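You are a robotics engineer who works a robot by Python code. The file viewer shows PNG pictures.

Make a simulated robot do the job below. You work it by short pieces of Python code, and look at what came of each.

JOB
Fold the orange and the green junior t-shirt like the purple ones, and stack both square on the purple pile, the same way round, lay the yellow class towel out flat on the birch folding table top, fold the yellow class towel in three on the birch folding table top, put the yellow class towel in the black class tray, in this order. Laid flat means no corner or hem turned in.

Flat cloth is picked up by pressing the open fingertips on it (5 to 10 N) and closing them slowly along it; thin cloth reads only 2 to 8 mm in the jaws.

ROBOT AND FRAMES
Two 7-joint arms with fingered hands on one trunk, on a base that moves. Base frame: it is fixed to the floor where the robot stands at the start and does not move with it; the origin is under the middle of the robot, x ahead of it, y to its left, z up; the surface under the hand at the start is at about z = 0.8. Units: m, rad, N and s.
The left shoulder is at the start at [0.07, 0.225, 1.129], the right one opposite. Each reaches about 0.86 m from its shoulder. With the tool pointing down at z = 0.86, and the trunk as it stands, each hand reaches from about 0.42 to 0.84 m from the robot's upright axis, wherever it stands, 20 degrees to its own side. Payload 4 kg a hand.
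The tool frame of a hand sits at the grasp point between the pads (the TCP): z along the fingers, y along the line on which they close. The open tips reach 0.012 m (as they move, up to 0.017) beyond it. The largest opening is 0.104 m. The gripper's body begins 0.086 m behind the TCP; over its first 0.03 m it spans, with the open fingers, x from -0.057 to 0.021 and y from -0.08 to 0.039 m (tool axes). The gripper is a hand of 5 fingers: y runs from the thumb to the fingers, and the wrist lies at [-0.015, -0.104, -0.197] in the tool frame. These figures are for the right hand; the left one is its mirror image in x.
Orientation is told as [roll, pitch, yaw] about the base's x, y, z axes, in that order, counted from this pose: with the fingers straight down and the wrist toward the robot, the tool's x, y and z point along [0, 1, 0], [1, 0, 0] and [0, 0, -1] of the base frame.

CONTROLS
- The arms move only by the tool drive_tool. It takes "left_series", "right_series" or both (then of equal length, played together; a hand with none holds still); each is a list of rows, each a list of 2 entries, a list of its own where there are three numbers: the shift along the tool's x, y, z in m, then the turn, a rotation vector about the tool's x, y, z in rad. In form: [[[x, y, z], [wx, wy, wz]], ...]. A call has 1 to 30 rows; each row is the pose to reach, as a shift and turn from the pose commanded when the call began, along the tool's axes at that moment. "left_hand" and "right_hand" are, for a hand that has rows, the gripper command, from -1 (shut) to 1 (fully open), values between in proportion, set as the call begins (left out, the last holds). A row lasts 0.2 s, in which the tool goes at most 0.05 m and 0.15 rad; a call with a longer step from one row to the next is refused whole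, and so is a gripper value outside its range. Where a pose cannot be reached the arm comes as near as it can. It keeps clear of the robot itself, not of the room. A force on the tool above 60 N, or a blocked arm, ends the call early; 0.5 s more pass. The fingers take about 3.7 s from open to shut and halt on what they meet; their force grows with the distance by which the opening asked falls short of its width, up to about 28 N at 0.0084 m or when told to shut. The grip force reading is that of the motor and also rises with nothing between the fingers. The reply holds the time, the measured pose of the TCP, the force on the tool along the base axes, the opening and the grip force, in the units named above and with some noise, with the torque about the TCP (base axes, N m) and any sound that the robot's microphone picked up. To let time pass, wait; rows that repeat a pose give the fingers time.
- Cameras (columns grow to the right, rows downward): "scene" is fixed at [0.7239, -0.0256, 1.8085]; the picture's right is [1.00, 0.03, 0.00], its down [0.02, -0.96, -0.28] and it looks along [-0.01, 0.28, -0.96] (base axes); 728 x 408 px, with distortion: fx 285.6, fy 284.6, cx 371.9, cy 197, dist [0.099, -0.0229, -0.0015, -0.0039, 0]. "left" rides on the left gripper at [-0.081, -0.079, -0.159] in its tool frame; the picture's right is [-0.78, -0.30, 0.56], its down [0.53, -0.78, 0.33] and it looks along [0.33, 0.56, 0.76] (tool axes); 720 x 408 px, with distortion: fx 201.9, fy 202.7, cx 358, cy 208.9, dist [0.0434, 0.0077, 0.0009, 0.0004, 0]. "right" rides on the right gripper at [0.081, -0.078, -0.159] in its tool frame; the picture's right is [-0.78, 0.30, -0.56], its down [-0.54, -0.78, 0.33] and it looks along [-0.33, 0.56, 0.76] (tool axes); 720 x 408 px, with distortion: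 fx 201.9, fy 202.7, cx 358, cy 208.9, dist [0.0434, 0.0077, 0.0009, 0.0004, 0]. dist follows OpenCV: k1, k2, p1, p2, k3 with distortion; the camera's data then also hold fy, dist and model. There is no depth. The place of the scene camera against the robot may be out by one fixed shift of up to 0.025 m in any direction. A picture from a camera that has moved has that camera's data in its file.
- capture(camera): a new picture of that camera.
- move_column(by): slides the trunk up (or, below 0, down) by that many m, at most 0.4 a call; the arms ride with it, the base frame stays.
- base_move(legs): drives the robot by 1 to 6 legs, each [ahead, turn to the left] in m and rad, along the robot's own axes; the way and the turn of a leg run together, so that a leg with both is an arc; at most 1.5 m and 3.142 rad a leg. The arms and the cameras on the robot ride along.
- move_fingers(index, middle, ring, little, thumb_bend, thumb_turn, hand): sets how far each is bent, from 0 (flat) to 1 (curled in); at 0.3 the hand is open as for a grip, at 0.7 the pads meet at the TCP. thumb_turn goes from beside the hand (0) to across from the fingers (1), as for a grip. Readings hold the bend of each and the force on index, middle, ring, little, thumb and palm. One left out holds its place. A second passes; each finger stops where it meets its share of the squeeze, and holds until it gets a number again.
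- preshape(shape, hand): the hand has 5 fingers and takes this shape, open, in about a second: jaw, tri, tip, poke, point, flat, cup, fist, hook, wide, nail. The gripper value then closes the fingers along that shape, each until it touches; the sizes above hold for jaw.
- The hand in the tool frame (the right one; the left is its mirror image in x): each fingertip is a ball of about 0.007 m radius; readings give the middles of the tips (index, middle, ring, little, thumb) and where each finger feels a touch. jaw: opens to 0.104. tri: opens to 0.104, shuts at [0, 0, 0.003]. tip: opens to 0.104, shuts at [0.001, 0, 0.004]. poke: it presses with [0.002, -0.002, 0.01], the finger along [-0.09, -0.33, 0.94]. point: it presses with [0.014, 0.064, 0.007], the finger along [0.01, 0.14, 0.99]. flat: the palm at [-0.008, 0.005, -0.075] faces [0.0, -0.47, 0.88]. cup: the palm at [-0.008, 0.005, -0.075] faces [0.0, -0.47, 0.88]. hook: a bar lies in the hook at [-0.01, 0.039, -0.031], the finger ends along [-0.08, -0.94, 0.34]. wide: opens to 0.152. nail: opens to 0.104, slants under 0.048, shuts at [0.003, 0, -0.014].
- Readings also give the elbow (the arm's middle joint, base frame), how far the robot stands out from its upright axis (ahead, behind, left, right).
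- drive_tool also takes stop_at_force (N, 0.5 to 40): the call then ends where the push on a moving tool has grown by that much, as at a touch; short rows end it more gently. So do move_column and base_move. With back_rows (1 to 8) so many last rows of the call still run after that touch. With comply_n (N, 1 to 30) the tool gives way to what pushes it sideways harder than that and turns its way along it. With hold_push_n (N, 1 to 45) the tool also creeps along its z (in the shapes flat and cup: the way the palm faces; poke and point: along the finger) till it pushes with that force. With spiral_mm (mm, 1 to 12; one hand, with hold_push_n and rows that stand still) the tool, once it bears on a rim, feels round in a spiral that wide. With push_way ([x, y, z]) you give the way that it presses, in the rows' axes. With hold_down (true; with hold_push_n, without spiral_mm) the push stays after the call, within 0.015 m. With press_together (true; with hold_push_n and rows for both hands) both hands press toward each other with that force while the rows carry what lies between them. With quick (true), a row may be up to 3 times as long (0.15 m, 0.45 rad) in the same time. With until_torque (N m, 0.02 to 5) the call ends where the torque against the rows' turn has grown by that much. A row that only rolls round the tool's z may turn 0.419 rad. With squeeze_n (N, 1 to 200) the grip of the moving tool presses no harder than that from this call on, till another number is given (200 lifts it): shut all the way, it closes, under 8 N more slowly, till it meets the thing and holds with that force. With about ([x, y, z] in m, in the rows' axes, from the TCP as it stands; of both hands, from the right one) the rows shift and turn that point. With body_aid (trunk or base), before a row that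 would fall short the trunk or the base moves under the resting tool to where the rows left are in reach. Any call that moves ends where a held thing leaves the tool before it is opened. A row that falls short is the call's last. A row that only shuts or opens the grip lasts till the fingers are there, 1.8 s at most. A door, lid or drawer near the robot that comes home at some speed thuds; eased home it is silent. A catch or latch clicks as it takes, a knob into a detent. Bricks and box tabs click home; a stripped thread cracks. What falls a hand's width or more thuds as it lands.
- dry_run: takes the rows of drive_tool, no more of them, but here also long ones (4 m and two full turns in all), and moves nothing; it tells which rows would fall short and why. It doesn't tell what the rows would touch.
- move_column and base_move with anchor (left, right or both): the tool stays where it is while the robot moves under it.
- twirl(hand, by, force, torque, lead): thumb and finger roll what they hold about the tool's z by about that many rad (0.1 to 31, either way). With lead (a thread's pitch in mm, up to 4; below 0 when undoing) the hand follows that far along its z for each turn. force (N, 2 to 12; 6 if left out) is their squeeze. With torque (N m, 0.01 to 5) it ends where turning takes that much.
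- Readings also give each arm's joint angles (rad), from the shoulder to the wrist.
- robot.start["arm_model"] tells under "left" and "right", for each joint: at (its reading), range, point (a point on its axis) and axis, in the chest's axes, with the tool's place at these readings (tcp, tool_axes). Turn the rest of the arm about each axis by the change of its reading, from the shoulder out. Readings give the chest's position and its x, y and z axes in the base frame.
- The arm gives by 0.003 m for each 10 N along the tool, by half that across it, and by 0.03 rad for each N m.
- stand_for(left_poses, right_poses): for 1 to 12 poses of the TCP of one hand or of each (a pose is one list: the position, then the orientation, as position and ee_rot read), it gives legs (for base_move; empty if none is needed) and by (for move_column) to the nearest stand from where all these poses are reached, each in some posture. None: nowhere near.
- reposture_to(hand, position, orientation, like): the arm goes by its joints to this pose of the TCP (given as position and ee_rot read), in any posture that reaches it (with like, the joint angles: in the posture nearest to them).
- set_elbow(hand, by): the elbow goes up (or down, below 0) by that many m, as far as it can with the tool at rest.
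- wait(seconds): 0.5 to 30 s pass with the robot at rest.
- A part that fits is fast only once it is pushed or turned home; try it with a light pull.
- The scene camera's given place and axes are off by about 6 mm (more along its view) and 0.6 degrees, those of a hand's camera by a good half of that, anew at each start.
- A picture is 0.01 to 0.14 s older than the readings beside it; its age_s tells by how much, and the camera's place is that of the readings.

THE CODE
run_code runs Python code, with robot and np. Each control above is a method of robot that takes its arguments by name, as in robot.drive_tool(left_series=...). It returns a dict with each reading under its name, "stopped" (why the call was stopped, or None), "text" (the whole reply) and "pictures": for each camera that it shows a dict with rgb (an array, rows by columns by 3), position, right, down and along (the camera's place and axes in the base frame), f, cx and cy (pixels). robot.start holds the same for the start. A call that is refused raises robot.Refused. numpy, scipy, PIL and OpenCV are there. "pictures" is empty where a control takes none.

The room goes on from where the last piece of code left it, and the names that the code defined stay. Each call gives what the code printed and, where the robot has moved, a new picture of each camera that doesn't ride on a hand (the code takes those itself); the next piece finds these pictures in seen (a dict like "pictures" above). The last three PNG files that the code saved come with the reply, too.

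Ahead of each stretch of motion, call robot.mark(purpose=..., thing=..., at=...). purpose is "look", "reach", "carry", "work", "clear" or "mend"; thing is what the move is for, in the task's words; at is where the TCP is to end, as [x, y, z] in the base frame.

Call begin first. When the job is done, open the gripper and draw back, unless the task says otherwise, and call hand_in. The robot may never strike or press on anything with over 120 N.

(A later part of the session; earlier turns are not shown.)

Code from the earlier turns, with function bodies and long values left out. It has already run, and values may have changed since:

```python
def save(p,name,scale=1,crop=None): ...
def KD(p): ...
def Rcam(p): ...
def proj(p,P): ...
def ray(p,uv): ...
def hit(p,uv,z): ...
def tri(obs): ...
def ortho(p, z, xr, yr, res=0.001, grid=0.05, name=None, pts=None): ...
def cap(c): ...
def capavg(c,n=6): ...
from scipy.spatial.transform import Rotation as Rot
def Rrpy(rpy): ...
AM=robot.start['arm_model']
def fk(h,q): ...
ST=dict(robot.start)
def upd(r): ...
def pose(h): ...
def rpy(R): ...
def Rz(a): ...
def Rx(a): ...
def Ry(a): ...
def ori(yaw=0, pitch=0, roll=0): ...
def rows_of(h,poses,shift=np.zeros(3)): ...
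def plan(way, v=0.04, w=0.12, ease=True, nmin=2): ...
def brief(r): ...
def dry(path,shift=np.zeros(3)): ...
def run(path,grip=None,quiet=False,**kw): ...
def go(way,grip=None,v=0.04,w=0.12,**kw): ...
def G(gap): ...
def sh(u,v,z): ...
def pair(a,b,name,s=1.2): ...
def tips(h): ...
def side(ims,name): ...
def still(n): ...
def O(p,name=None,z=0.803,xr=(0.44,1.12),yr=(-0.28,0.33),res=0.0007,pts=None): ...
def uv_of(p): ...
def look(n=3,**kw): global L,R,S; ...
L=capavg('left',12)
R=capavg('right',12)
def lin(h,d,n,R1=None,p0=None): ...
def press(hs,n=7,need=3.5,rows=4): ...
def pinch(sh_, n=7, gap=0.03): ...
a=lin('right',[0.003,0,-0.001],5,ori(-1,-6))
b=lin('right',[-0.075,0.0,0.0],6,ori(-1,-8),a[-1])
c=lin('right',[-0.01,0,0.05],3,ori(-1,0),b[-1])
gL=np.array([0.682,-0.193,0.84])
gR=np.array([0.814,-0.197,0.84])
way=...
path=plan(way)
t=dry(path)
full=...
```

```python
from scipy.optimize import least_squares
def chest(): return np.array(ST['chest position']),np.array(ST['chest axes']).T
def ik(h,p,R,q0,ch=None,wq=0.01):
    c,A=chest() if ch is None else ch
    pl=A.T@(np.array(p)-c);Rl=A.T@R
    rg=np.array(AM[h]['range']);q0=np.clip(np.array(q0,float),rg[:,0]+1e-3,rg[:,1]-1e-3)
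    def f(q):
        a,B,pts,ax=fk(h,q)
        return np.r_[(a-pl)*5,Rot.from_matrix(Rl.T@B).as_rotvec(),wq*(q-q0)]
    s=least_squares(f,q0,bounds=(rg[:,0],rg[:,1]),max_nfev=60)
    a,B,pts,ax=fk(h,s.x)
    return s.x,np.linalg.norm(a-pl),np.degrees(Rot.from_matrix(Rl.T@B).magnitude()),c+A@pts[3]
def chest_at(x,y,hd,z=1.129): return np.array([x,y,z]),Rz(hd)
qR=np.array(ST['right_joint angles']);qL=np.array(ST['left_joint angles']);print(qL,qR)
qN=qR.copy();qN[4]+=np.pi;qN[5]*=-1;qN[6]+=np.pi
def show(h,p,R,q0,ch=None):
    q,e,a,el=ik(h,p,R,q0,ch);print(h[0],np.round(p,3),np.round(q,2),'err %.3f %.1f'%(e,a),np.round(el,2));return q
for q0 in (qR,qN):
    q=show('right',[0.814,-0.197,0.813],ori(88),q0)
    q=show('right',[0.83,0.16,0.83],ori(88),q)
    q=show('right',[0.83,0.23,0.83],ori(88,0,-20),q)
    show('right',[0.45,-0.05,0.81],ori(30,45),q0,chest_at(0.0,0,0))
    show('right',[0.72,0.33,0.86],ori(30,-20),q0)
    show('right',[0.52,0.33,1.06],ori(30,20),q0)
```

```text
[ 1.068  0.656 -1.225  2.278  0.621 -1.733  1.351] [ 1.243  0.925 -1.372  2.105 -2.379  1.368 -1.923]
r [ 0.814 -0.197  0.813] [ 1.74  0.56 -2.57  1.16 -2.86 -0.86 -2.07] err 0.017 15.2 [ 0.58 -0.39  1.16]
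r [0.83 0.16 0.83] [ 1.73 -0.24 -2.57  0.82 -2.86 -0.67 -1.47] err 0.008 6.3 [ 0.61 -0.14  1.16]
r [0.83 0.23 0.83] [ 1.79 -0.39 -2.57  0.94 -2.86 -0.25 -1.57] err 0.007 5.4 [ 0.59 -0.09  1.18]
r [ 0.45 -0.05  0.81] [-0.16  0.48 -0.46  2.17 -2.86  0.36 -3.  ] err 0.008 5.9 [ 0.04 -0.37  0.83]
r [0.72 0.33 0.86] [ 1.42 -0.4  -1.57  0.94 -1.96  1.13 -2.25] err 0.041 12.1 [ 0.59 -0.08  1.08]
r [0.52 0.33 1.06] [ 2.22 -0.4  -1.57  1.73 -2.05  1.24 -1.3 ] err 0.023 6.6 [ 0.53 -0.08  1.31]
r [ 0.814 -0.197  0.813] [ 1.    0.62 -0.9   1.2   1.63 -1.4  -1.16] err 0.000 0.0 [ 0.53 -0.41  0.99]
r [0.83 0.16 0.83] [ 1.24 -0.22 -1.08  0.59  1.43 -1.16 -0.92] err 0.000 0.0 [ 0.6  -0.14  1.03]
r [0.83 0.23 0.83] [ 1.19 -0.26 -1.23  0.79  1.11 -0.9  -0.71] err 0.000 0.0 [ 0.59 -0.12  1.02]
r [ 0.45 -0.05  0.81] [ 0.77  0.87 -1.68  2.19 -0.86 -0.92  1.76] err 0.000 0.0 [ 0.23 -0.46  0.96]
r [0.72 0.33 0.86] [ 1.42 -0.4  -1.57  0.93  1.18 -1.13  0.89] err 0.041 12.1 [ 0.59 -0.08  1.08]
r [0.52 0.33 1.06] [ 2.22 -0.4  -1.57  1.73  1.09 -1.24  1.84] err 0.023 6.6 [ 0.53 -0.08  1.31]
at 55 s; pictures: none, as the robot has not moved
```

```python
tgt=np.array([0.815,-0.2,0.92])
q1=show('right',tgt,ori(88),[1.2,0.65,-1.1,1.3,1.5,-1.45,-1.1])
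c,A=chest()
for t in np.linspace(0,1,9):
    a,B,pts,ax=fk('right',qR+(q1-qR)*t);print(np.round(c+A@a,2),np.round(c+A@(a+B@np.array([0.081,-0.078,-0.159])),2))
robot.mark(purpose='reach',thing='orange junior t-shirt',at=gR.tolist())
try:
    r=upd(robot.reposture_to(hand='right',position=tgt.tolist(),orientation=rpy(ori(88)).tolist(),like=q1.tolist()));brief(r);print(ST['right_joint angles'])
    way={'left':[([0.66,0.0,0.895],ori(-45)),([0.675,-0.14,0.88],ori(-85)),(gL,ori(-92))],
     'right':[([0.815,-0.2,0.90],ori(88)),([0.815,-0.198,0.87],ori(88)),(gR,ori(88))]}
    path=plan(way);t=dry(path);print(t)
    if 'every row' in t: run(path,{'left':G(0.034),'right':G(0.034)})
    look()
    side([ortho(L,0.806,(0.62,0.92),(-0.27,0.03),0.0005,pts=tips('left')),ortho(R,0.806,(0.62,0.92),(-0.27,0.03),0.0005,pts=tips('right'))],'a.png')
except robot.Refused as e: print(e)
```

```text
r [ 0.815 -0.2    0.92 ] [ 1.21  0.68 -0.96  1.27  1.74 -1.51 -1.03] err 0.000 0.0 [ 0.55 -0.42  1.04]
[ 0.75 -0.19  0.88] [ 0.67 -0.11  1.03]
[ 0.72 -0.08  0.9 ] [ 0.7  -0.11  1.1 ]
[ 0.73 -0.01  1.01] [ 0.75 -0.15  1.15]
[ 0.81 -0.02  1.13] [ 0.81 -0.22  1.15]
[ 0.91 -0.11  1.18] [ 0.85 -0.28  1.11]
[ 0.99 -0.21  1.13] [ 0.84 -0.31  1.05]
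[ 0.99 -0.27  1.02] [ 0.8  -0.3   1.01]
[ 0.92 -0.25  0.93] [ 0.76 -0.28  1.03]
[ 0.82 -0.2   0.92] [ 0.73 -0.28  1.08]
t=60.5 stop=None
 l p=[0.6778, 0.0946, 0.881] rpy=[-0.2, -0.1, -1.1] F=[0.2, 2.5, -0.1] gap=0.0346 gf=0.2 ff=[0.0, 0.1, 0.0, 0.0, 0.0, 0.1] el=[0.536, 0.411, 1.003]
 r p=[0.8149, -0.2003, 0.9197] rpy=[-0.2, -0.1, 88.2] F=[-0.1, 0.4, 0.1] gap=0.0343 gf=0.0 ff=[0.1, 0.0, 0.1, 0.0, 0.1, 0.0] el=[0.547, -0.417, 1.04]
[1.187, 0.668, -0.918, 1.272, 1.716, -1.524, -1.03]
every row is in reach
left fingertips at the last pose, as now bent (base frame): [[0.675, -0.217, 0.836], [0.692, -0.217, 0.836], [0.708, -0.218, 0.84], [0.723, -0.221, 0.853], [0.683, -0.168, 0.837]]
right fingertips at the last pose, as now bent (base frame): [[0.809, -0.173, 0.836], [0.826, -0.173, 0.836], [0.843, -0.173, 0.84], [0.858, -0.171, 0.853], [0.813, -0.222, 0.837]]
t=64.1 stop=None
 l p=[0.6819, -0.1937, 0.8394] rpy=[0.2, 0.0, -92.2] F=[-0.3, 1.9, 2.2] gap=0.0346 gf=0.0 ff=[0.0, 0.1, 0.0, 0.0, 0.0, 0.1] el=[0.601, 0.203, 1.008]
 r p=[0.8142, -0.1968, 0.8396] rpy=[0.2, 0.1, 87.9] F=[0.1, -0.4, 0.9] gap=0.0343 gf=0.0 ff=[0.1, 0.0, 0.0, 0.0, 0.0, 0.0] el=[0.537, -0.411, 1.005]
at 64 s; pictures: scene, b.png, c.png, a.png
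```

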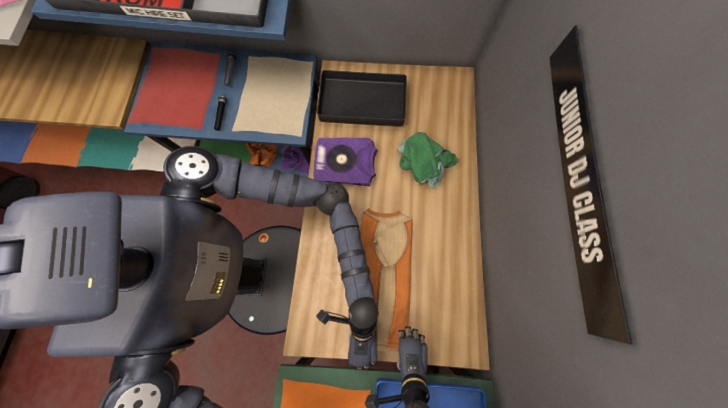

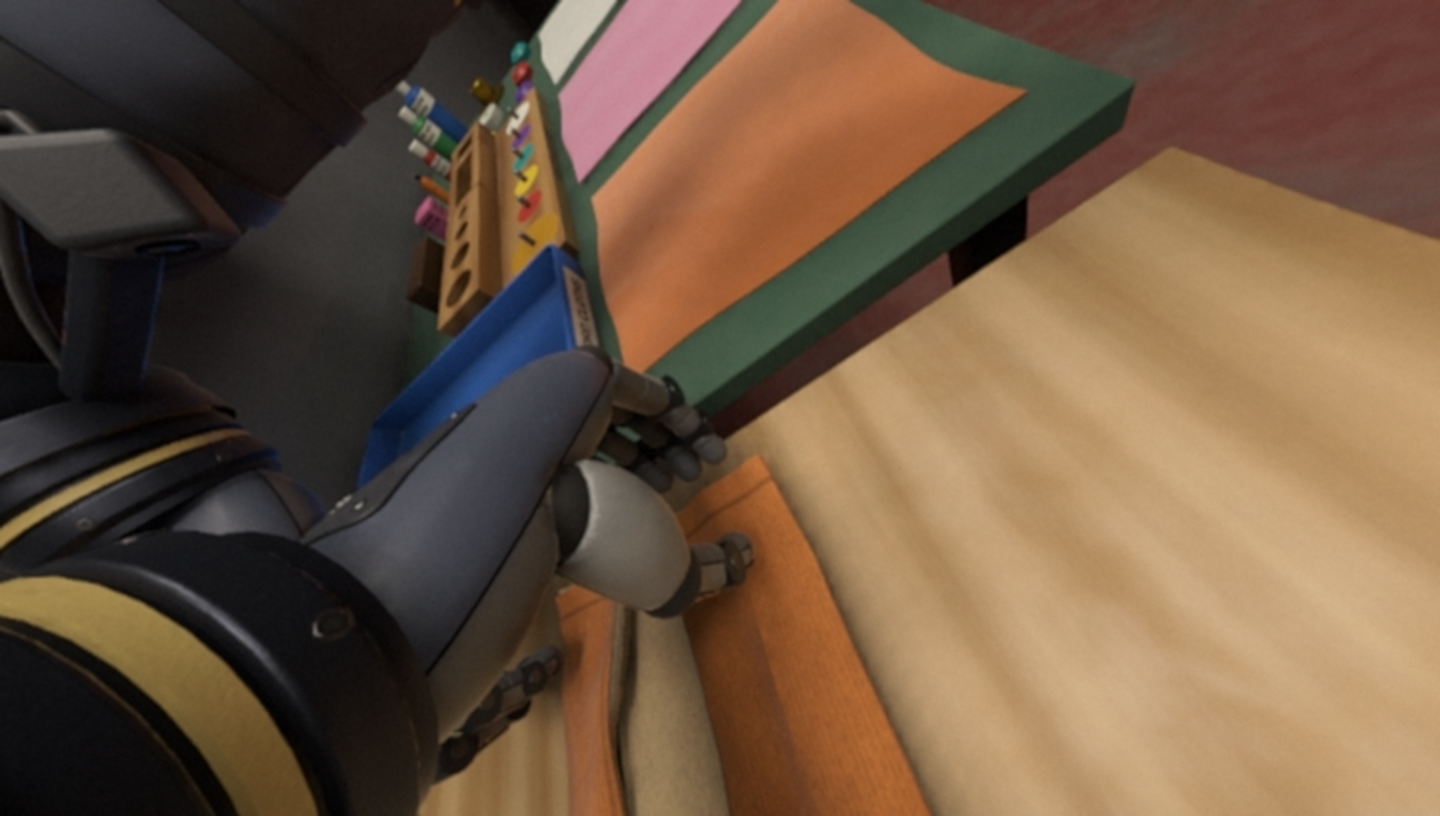

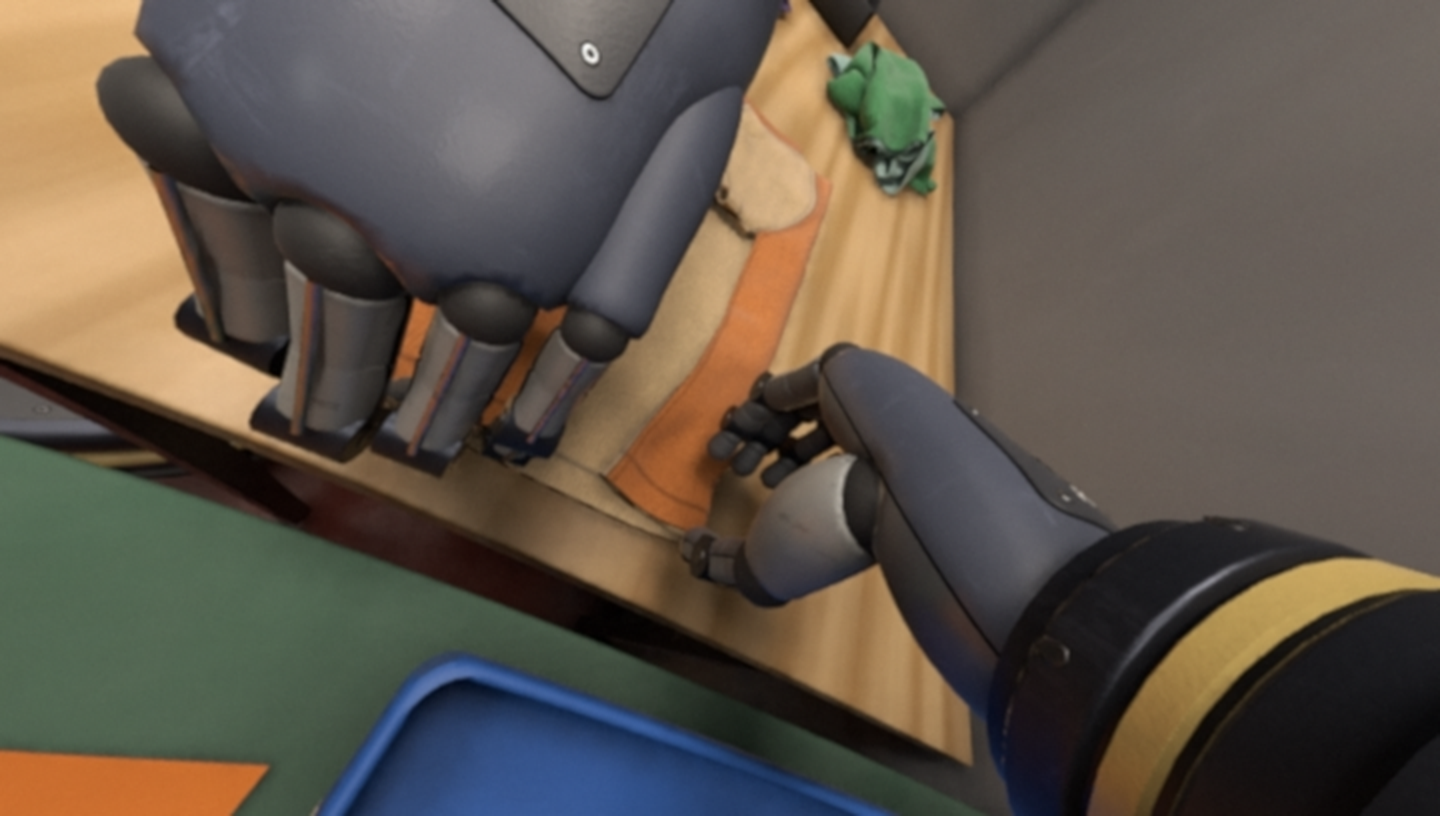

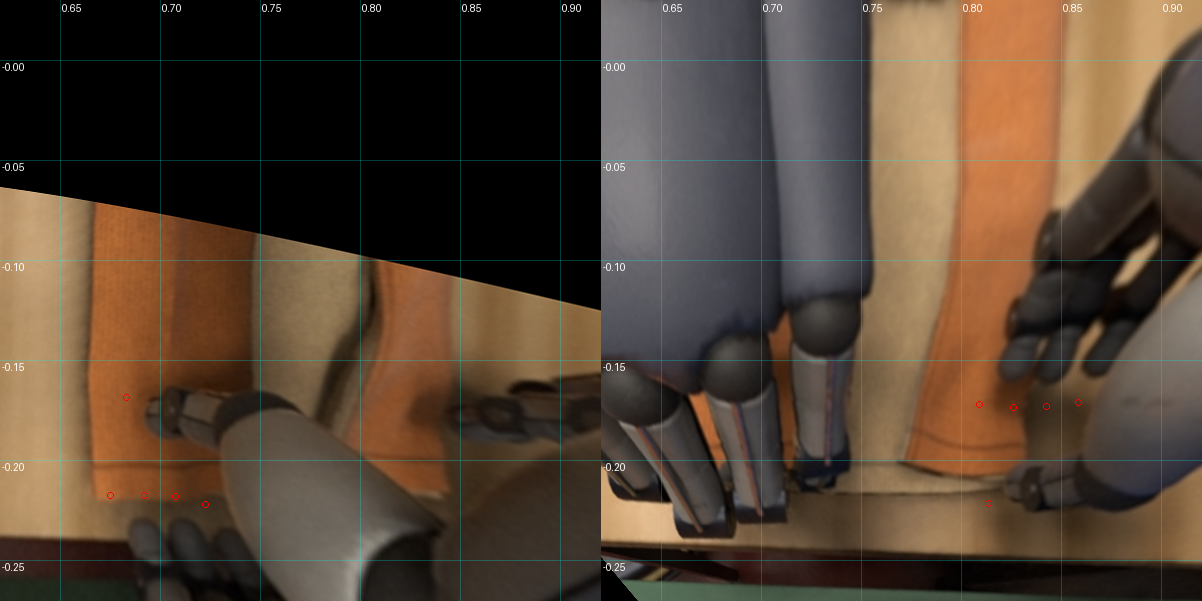

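```python
go({'left':[([0.682,-0.189,0.817],ori(-92))],'right':[([0.812,-0.186,0.817],ori(88))]},quiet=True)
press(['left','right'])
pinch({'left':-0.016,'right':0.016},gap=0.034)
robot.mark(purpose='work',thing='orange junior t-shirt',at=[0.70,0.15,0.836])
WL=[([0.683,-0.155,0.85],ori(-92)),([0.686,-0.10,0.905],ori(-92)),([0.691,-0.01,0.955],ori(-92))]
WR=[([0.813,-0.155,0.85],ori(88)),([0.816,-0.103,0.905],ori(88)),([0.821,-0.015,0.955],ori(88))]
go({'left':WL,'right':WR},v=0.03)
look()
```

```text
t=66.4 stop=None
 l p=[0.6821, -0.1887, 0.8152] rpy=[0.4, -0.1, -92.1] F=[1.0, 1.0, 6.9] gap=0.0320 gf=0.0 ff=[0.1, 0.0, 0.0, 0.1, 0.1, 0.1] el=[0.595, 0.207, 0.995]
 r p=[0.8116, -0.1858, 0.8149] rpy=[-0.1, -0.1, 87.9] F=[0.9, 0.2, 6.7] gap=0.0333 gf=0.0 ff=[0.0, 0.0, 0.0, 0.0, 0.1, 0.0] el=[0.535, -0.405, 0.993]
t=68.5 stop=None
 l p=[0.6821, -0.1732, 0.8164] rpy=[0.1, -0.4, -92.1] F=[1.0, -1.0, 7.9] gap=0.0000 gf=27.7 ff=[0.1, 0.0, 0.1, 0.1, 0.0, 0.1] el=[0.595, 0.223, 0.993]
 r p=[0.8115, -0.1698, 0.8149] rpy=[0.0, 0.0, 87.9] F=[1.0, -0.7, 7.4] gap=0.0000 gf=27.5 ff=[0.1, 0.0, 0.0, 0.1, 0.0, 0.0] el=[0.539, -0.398, 0.991]
t=70.9 stop=None
 l p=[0.6914, -0.0095, 0.9522] rpy=[-0.3, 0.5, -91.5] F=[1.1, 1.6, -0.5] gap=0.0000 gf=28.4 ff=[0.0, 0.0, 0.0, 0.0, 0.0, 0.0] el=[0.586, 0.36, 1.053]
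 r p=[0.8215, -0.0146, 0.9509] rpy=[0.2, 0.2, 87.9] F=[-0.5, 1.0, -0.6] gap=0.0000 gf=27.8 ff=[0.1, 0.0, 0.1, 0.0, 0.1, 0.0] el=[0.605, -0.306, 1.053]
at 71 s; pictures: scene, a.png, b.png, c.png
```

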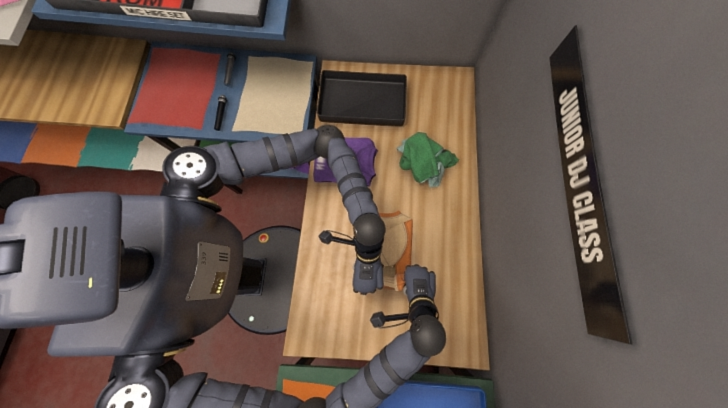

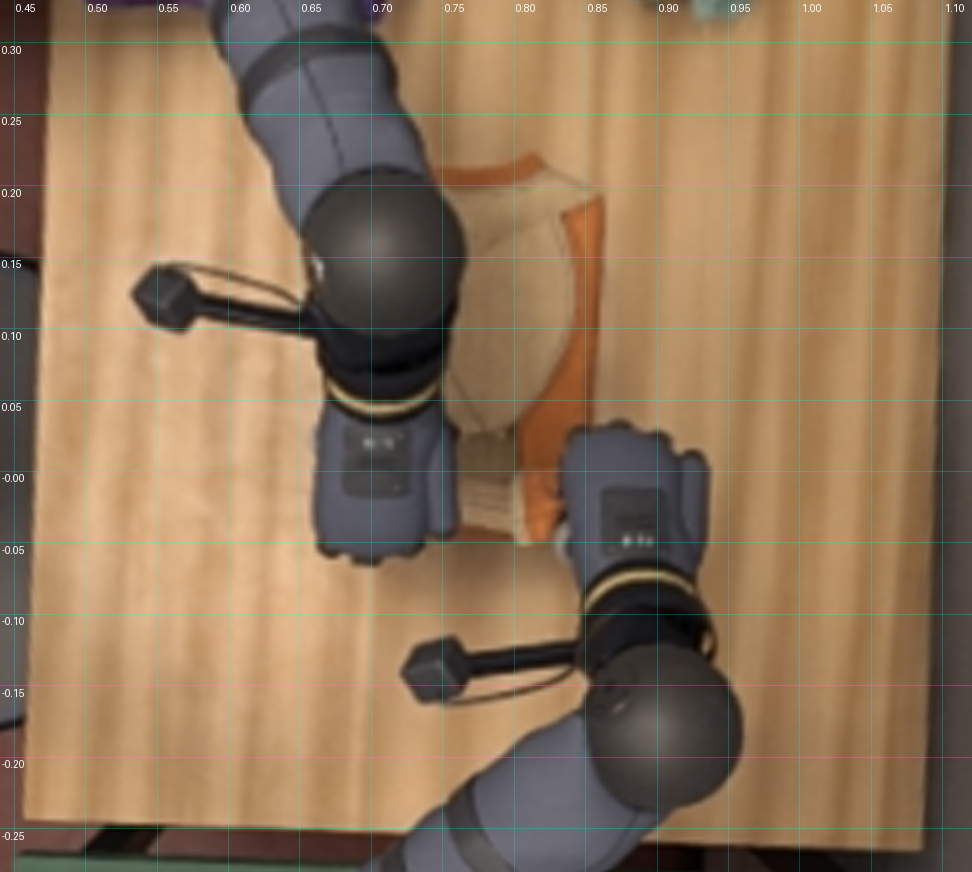

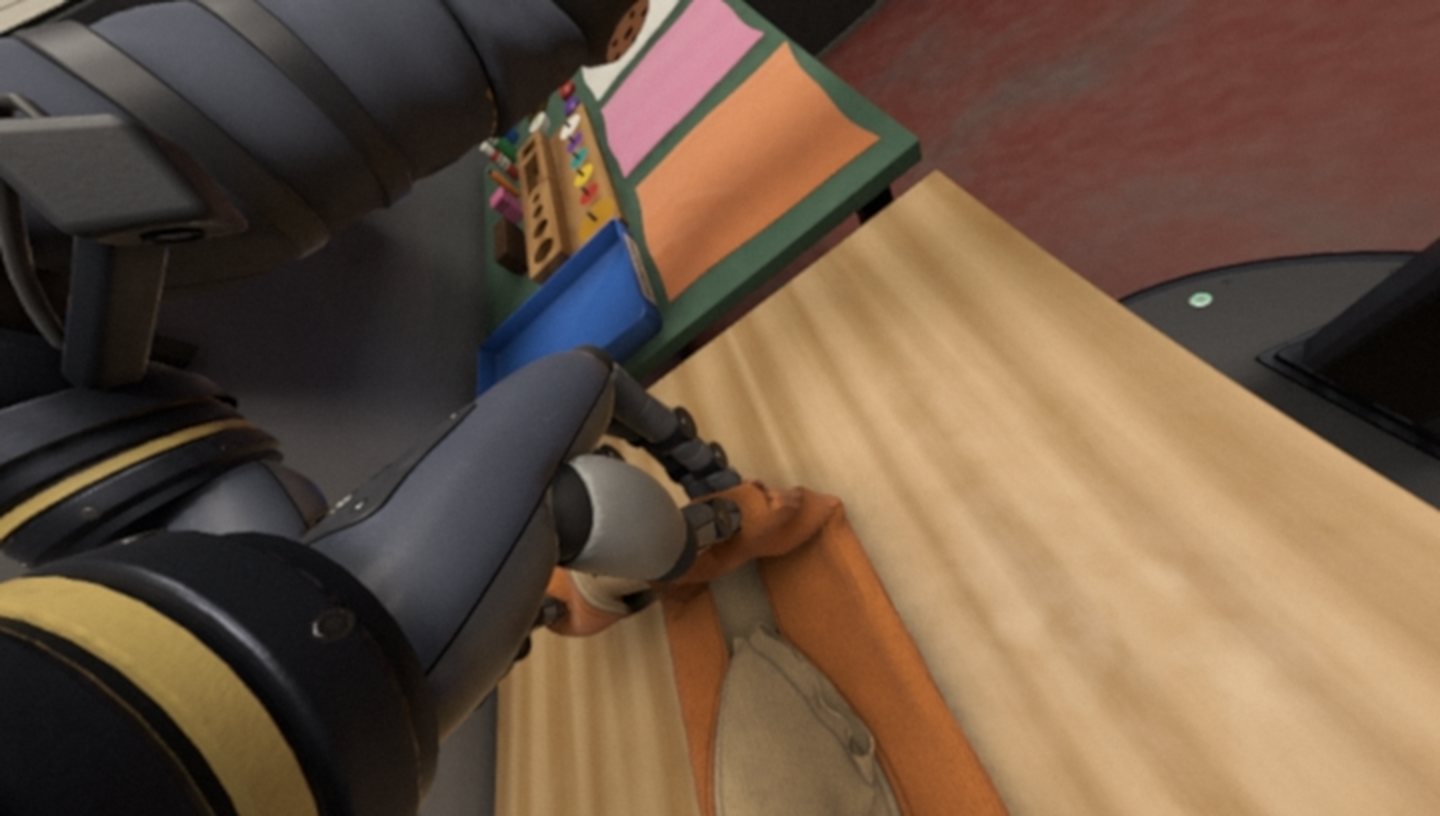

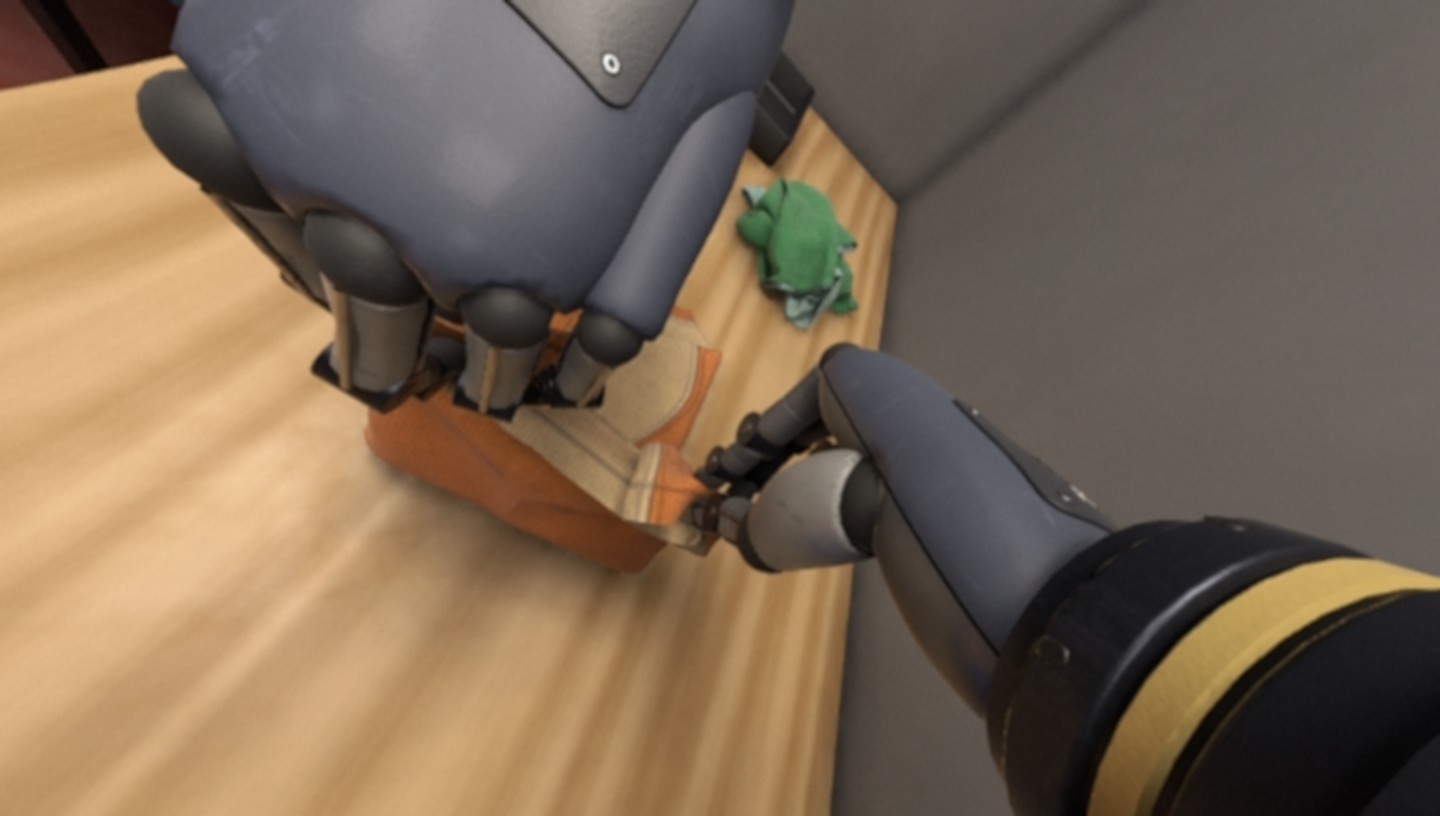

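```python
WL=[([0.695,0.065,0.93],ori(-92)),([0.699,0.125,0.875],ori(-92)),([0.701,0.150,0.838],ori(-92))]
WR=[([0.825,0.058,0.93],ori(88,0,-3)),([0.829,0.117,0.875],ori(88,0,-6)),([0.831,0.142,0.838],ori(88,0,-8))]
path=plan({'left':WL,'right':WR},v=0.03)
t=dry(plan({'left':WL+[([0.703,0.22,0.836],ori(-92))],'right':WR+[([0.833,0.215,0.836],ori(88,0,-12))]}));print(t)
if 'every row' in t: run(path)
look()
```

```text
every row is in reach
left fingertips at the last pose, as now bent (base frame): [[0.697, 0.213, 0.831], [0.712, 0.212, 0.831], [0.732, 0.218, 0.835], [0.746, 0.216, 0.848], [0.704, 0.228, 0.833]]
right fingertips at the last pose, as now bent (base frame): [[0.827, 0.219, 0.831], [0.844, 0.215, 0.836], [0.86, 0.214, 0.843], [0.872, 0.215, 0.858], [0.833, 0.206, 0.834]]
t=73.5 stop=None
 l p=[0.702, 0.1496, 0.8376] rpy=[0.1, -0.1, -92.3] F=[2.0, 0.5, 0.2] gap=0.0000 gf=28.2 ff=[0.0, 0.0, 0.1, 0.0, 0.0, 0.0] el=[0.492, 0.463, 1.013]
 r p=[0.8308, 0.1418, 0.8382] rpy=[-7.9, 0.1, 88.2] F=[-1.2, -0.7, 1.3] gap=0.0000 gf=28.1 ff=[0.0, 0.0, 0.0, 0.0, 0.0, 0.0] el=[0.605, -0.191, 1.024]
at 73 s; pictures: scene, a.png, b.png, c.png
```

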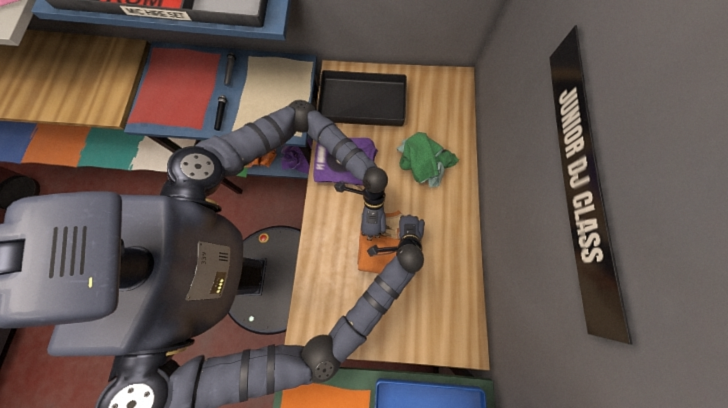

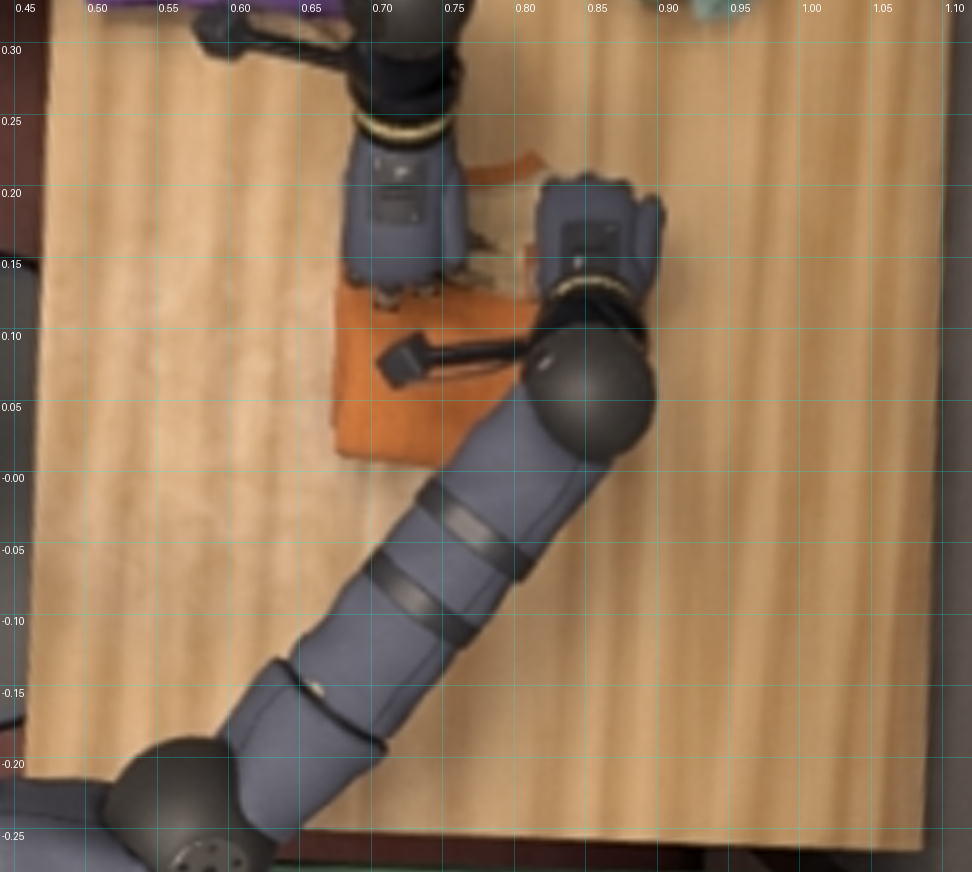

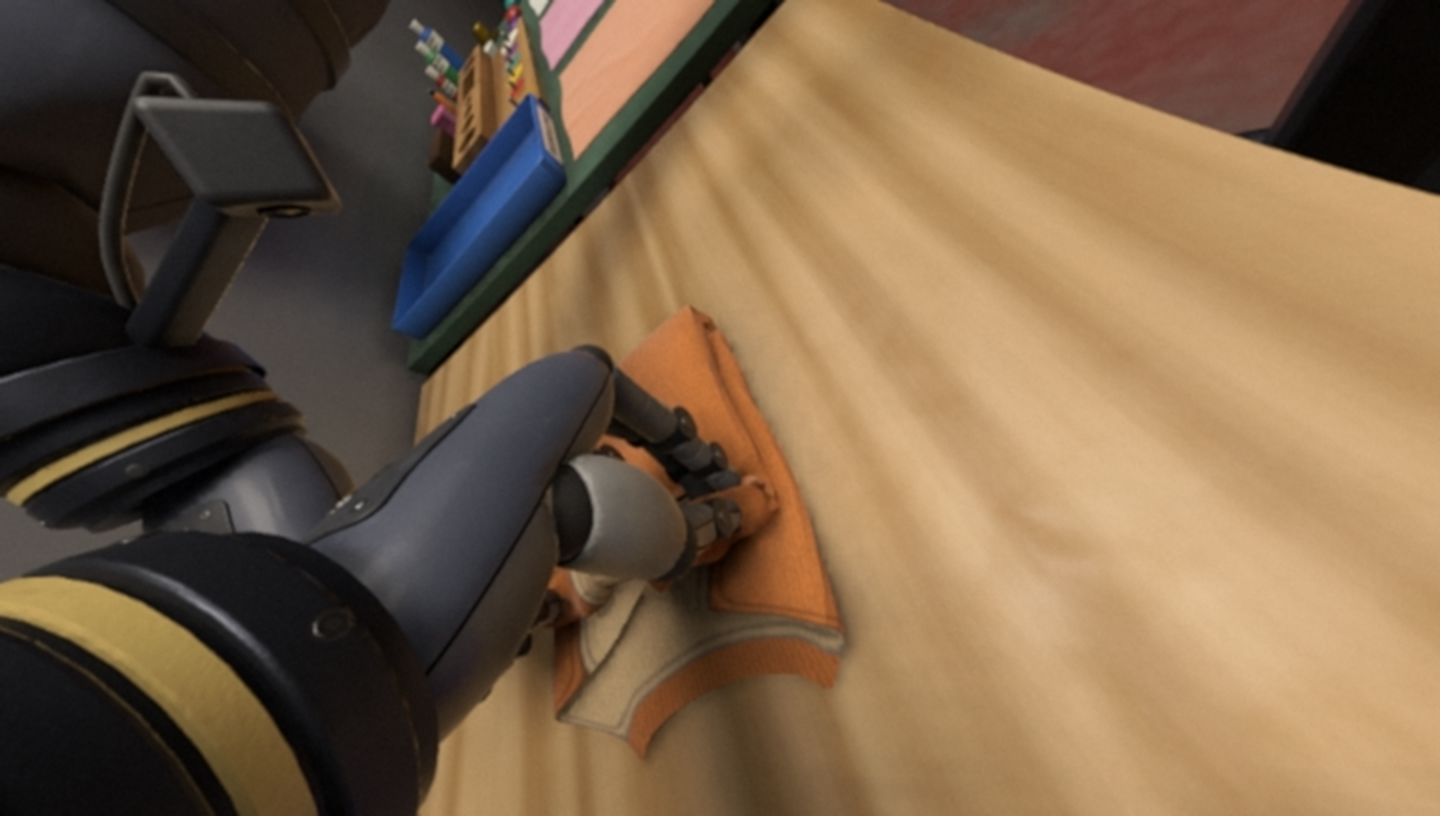

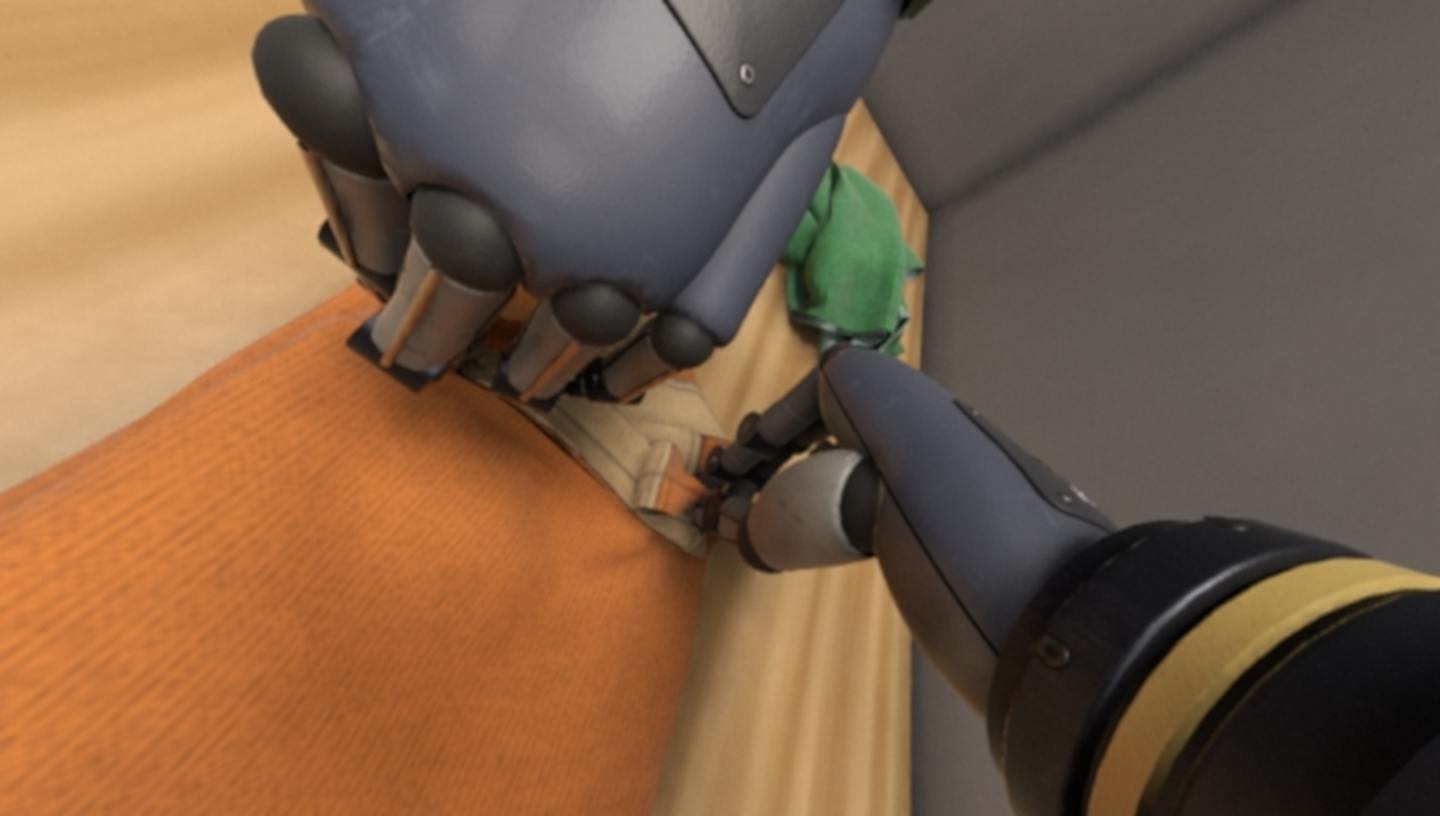

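```python
robot.mark(purpose='clear',thing='orange junior t-shirt',at=[0.69,0.25,0.89])
path={}
a=lin('left',[0,-0.004,-0.002],6,ori(-92,-7));b=lin('left',[0.002,0.08,-0.001],6,ori(-92,-8),a[-1]);c=lin('left',[-0.01,0.015,0.06],3,ori(-88,0),b[-1]);path['left']=a+b+c
a=lin('right',[-0.004,-0.004,-0.002],6,ori(88,7,-8));b=lin('right',[0.002,0.08,-0.001],6,ori(88,8,-12),a[-1]);c=lin('right',[0,0.0,0.06],3,ori(84,0,-12),b[-1]);path['right']=a+b+c
run(path,{'left':G(0.04),'right':G(0.04)})
look()
```

```text
t=76.9 stop=None
 l p=[0.6934, 0.24, 0.8952] rpy=[-0.1, 0.1, -88.0] F=[1.3, 2.0, 1.1] gap=0.0411 gf=0.1 ff=[0.0, 0.0, 0.0, 0.1, 0.0, 0.0] el=[0.445, 0.509, 1.051]
 r p=[0.8286, 0.2176, 0.8958] rpy=[-12.3, -0.3, 83.8] F=[0.9, 1.6, -1.0] gap=0.0413 gf=0.0 ff=[0.0, 0.0, 0.1, 0.0, 0.0, 0.0] el=[0.61, -0.138, 1.094]
at 77 s; pictures: scene, a.png, b.png, c.png
```

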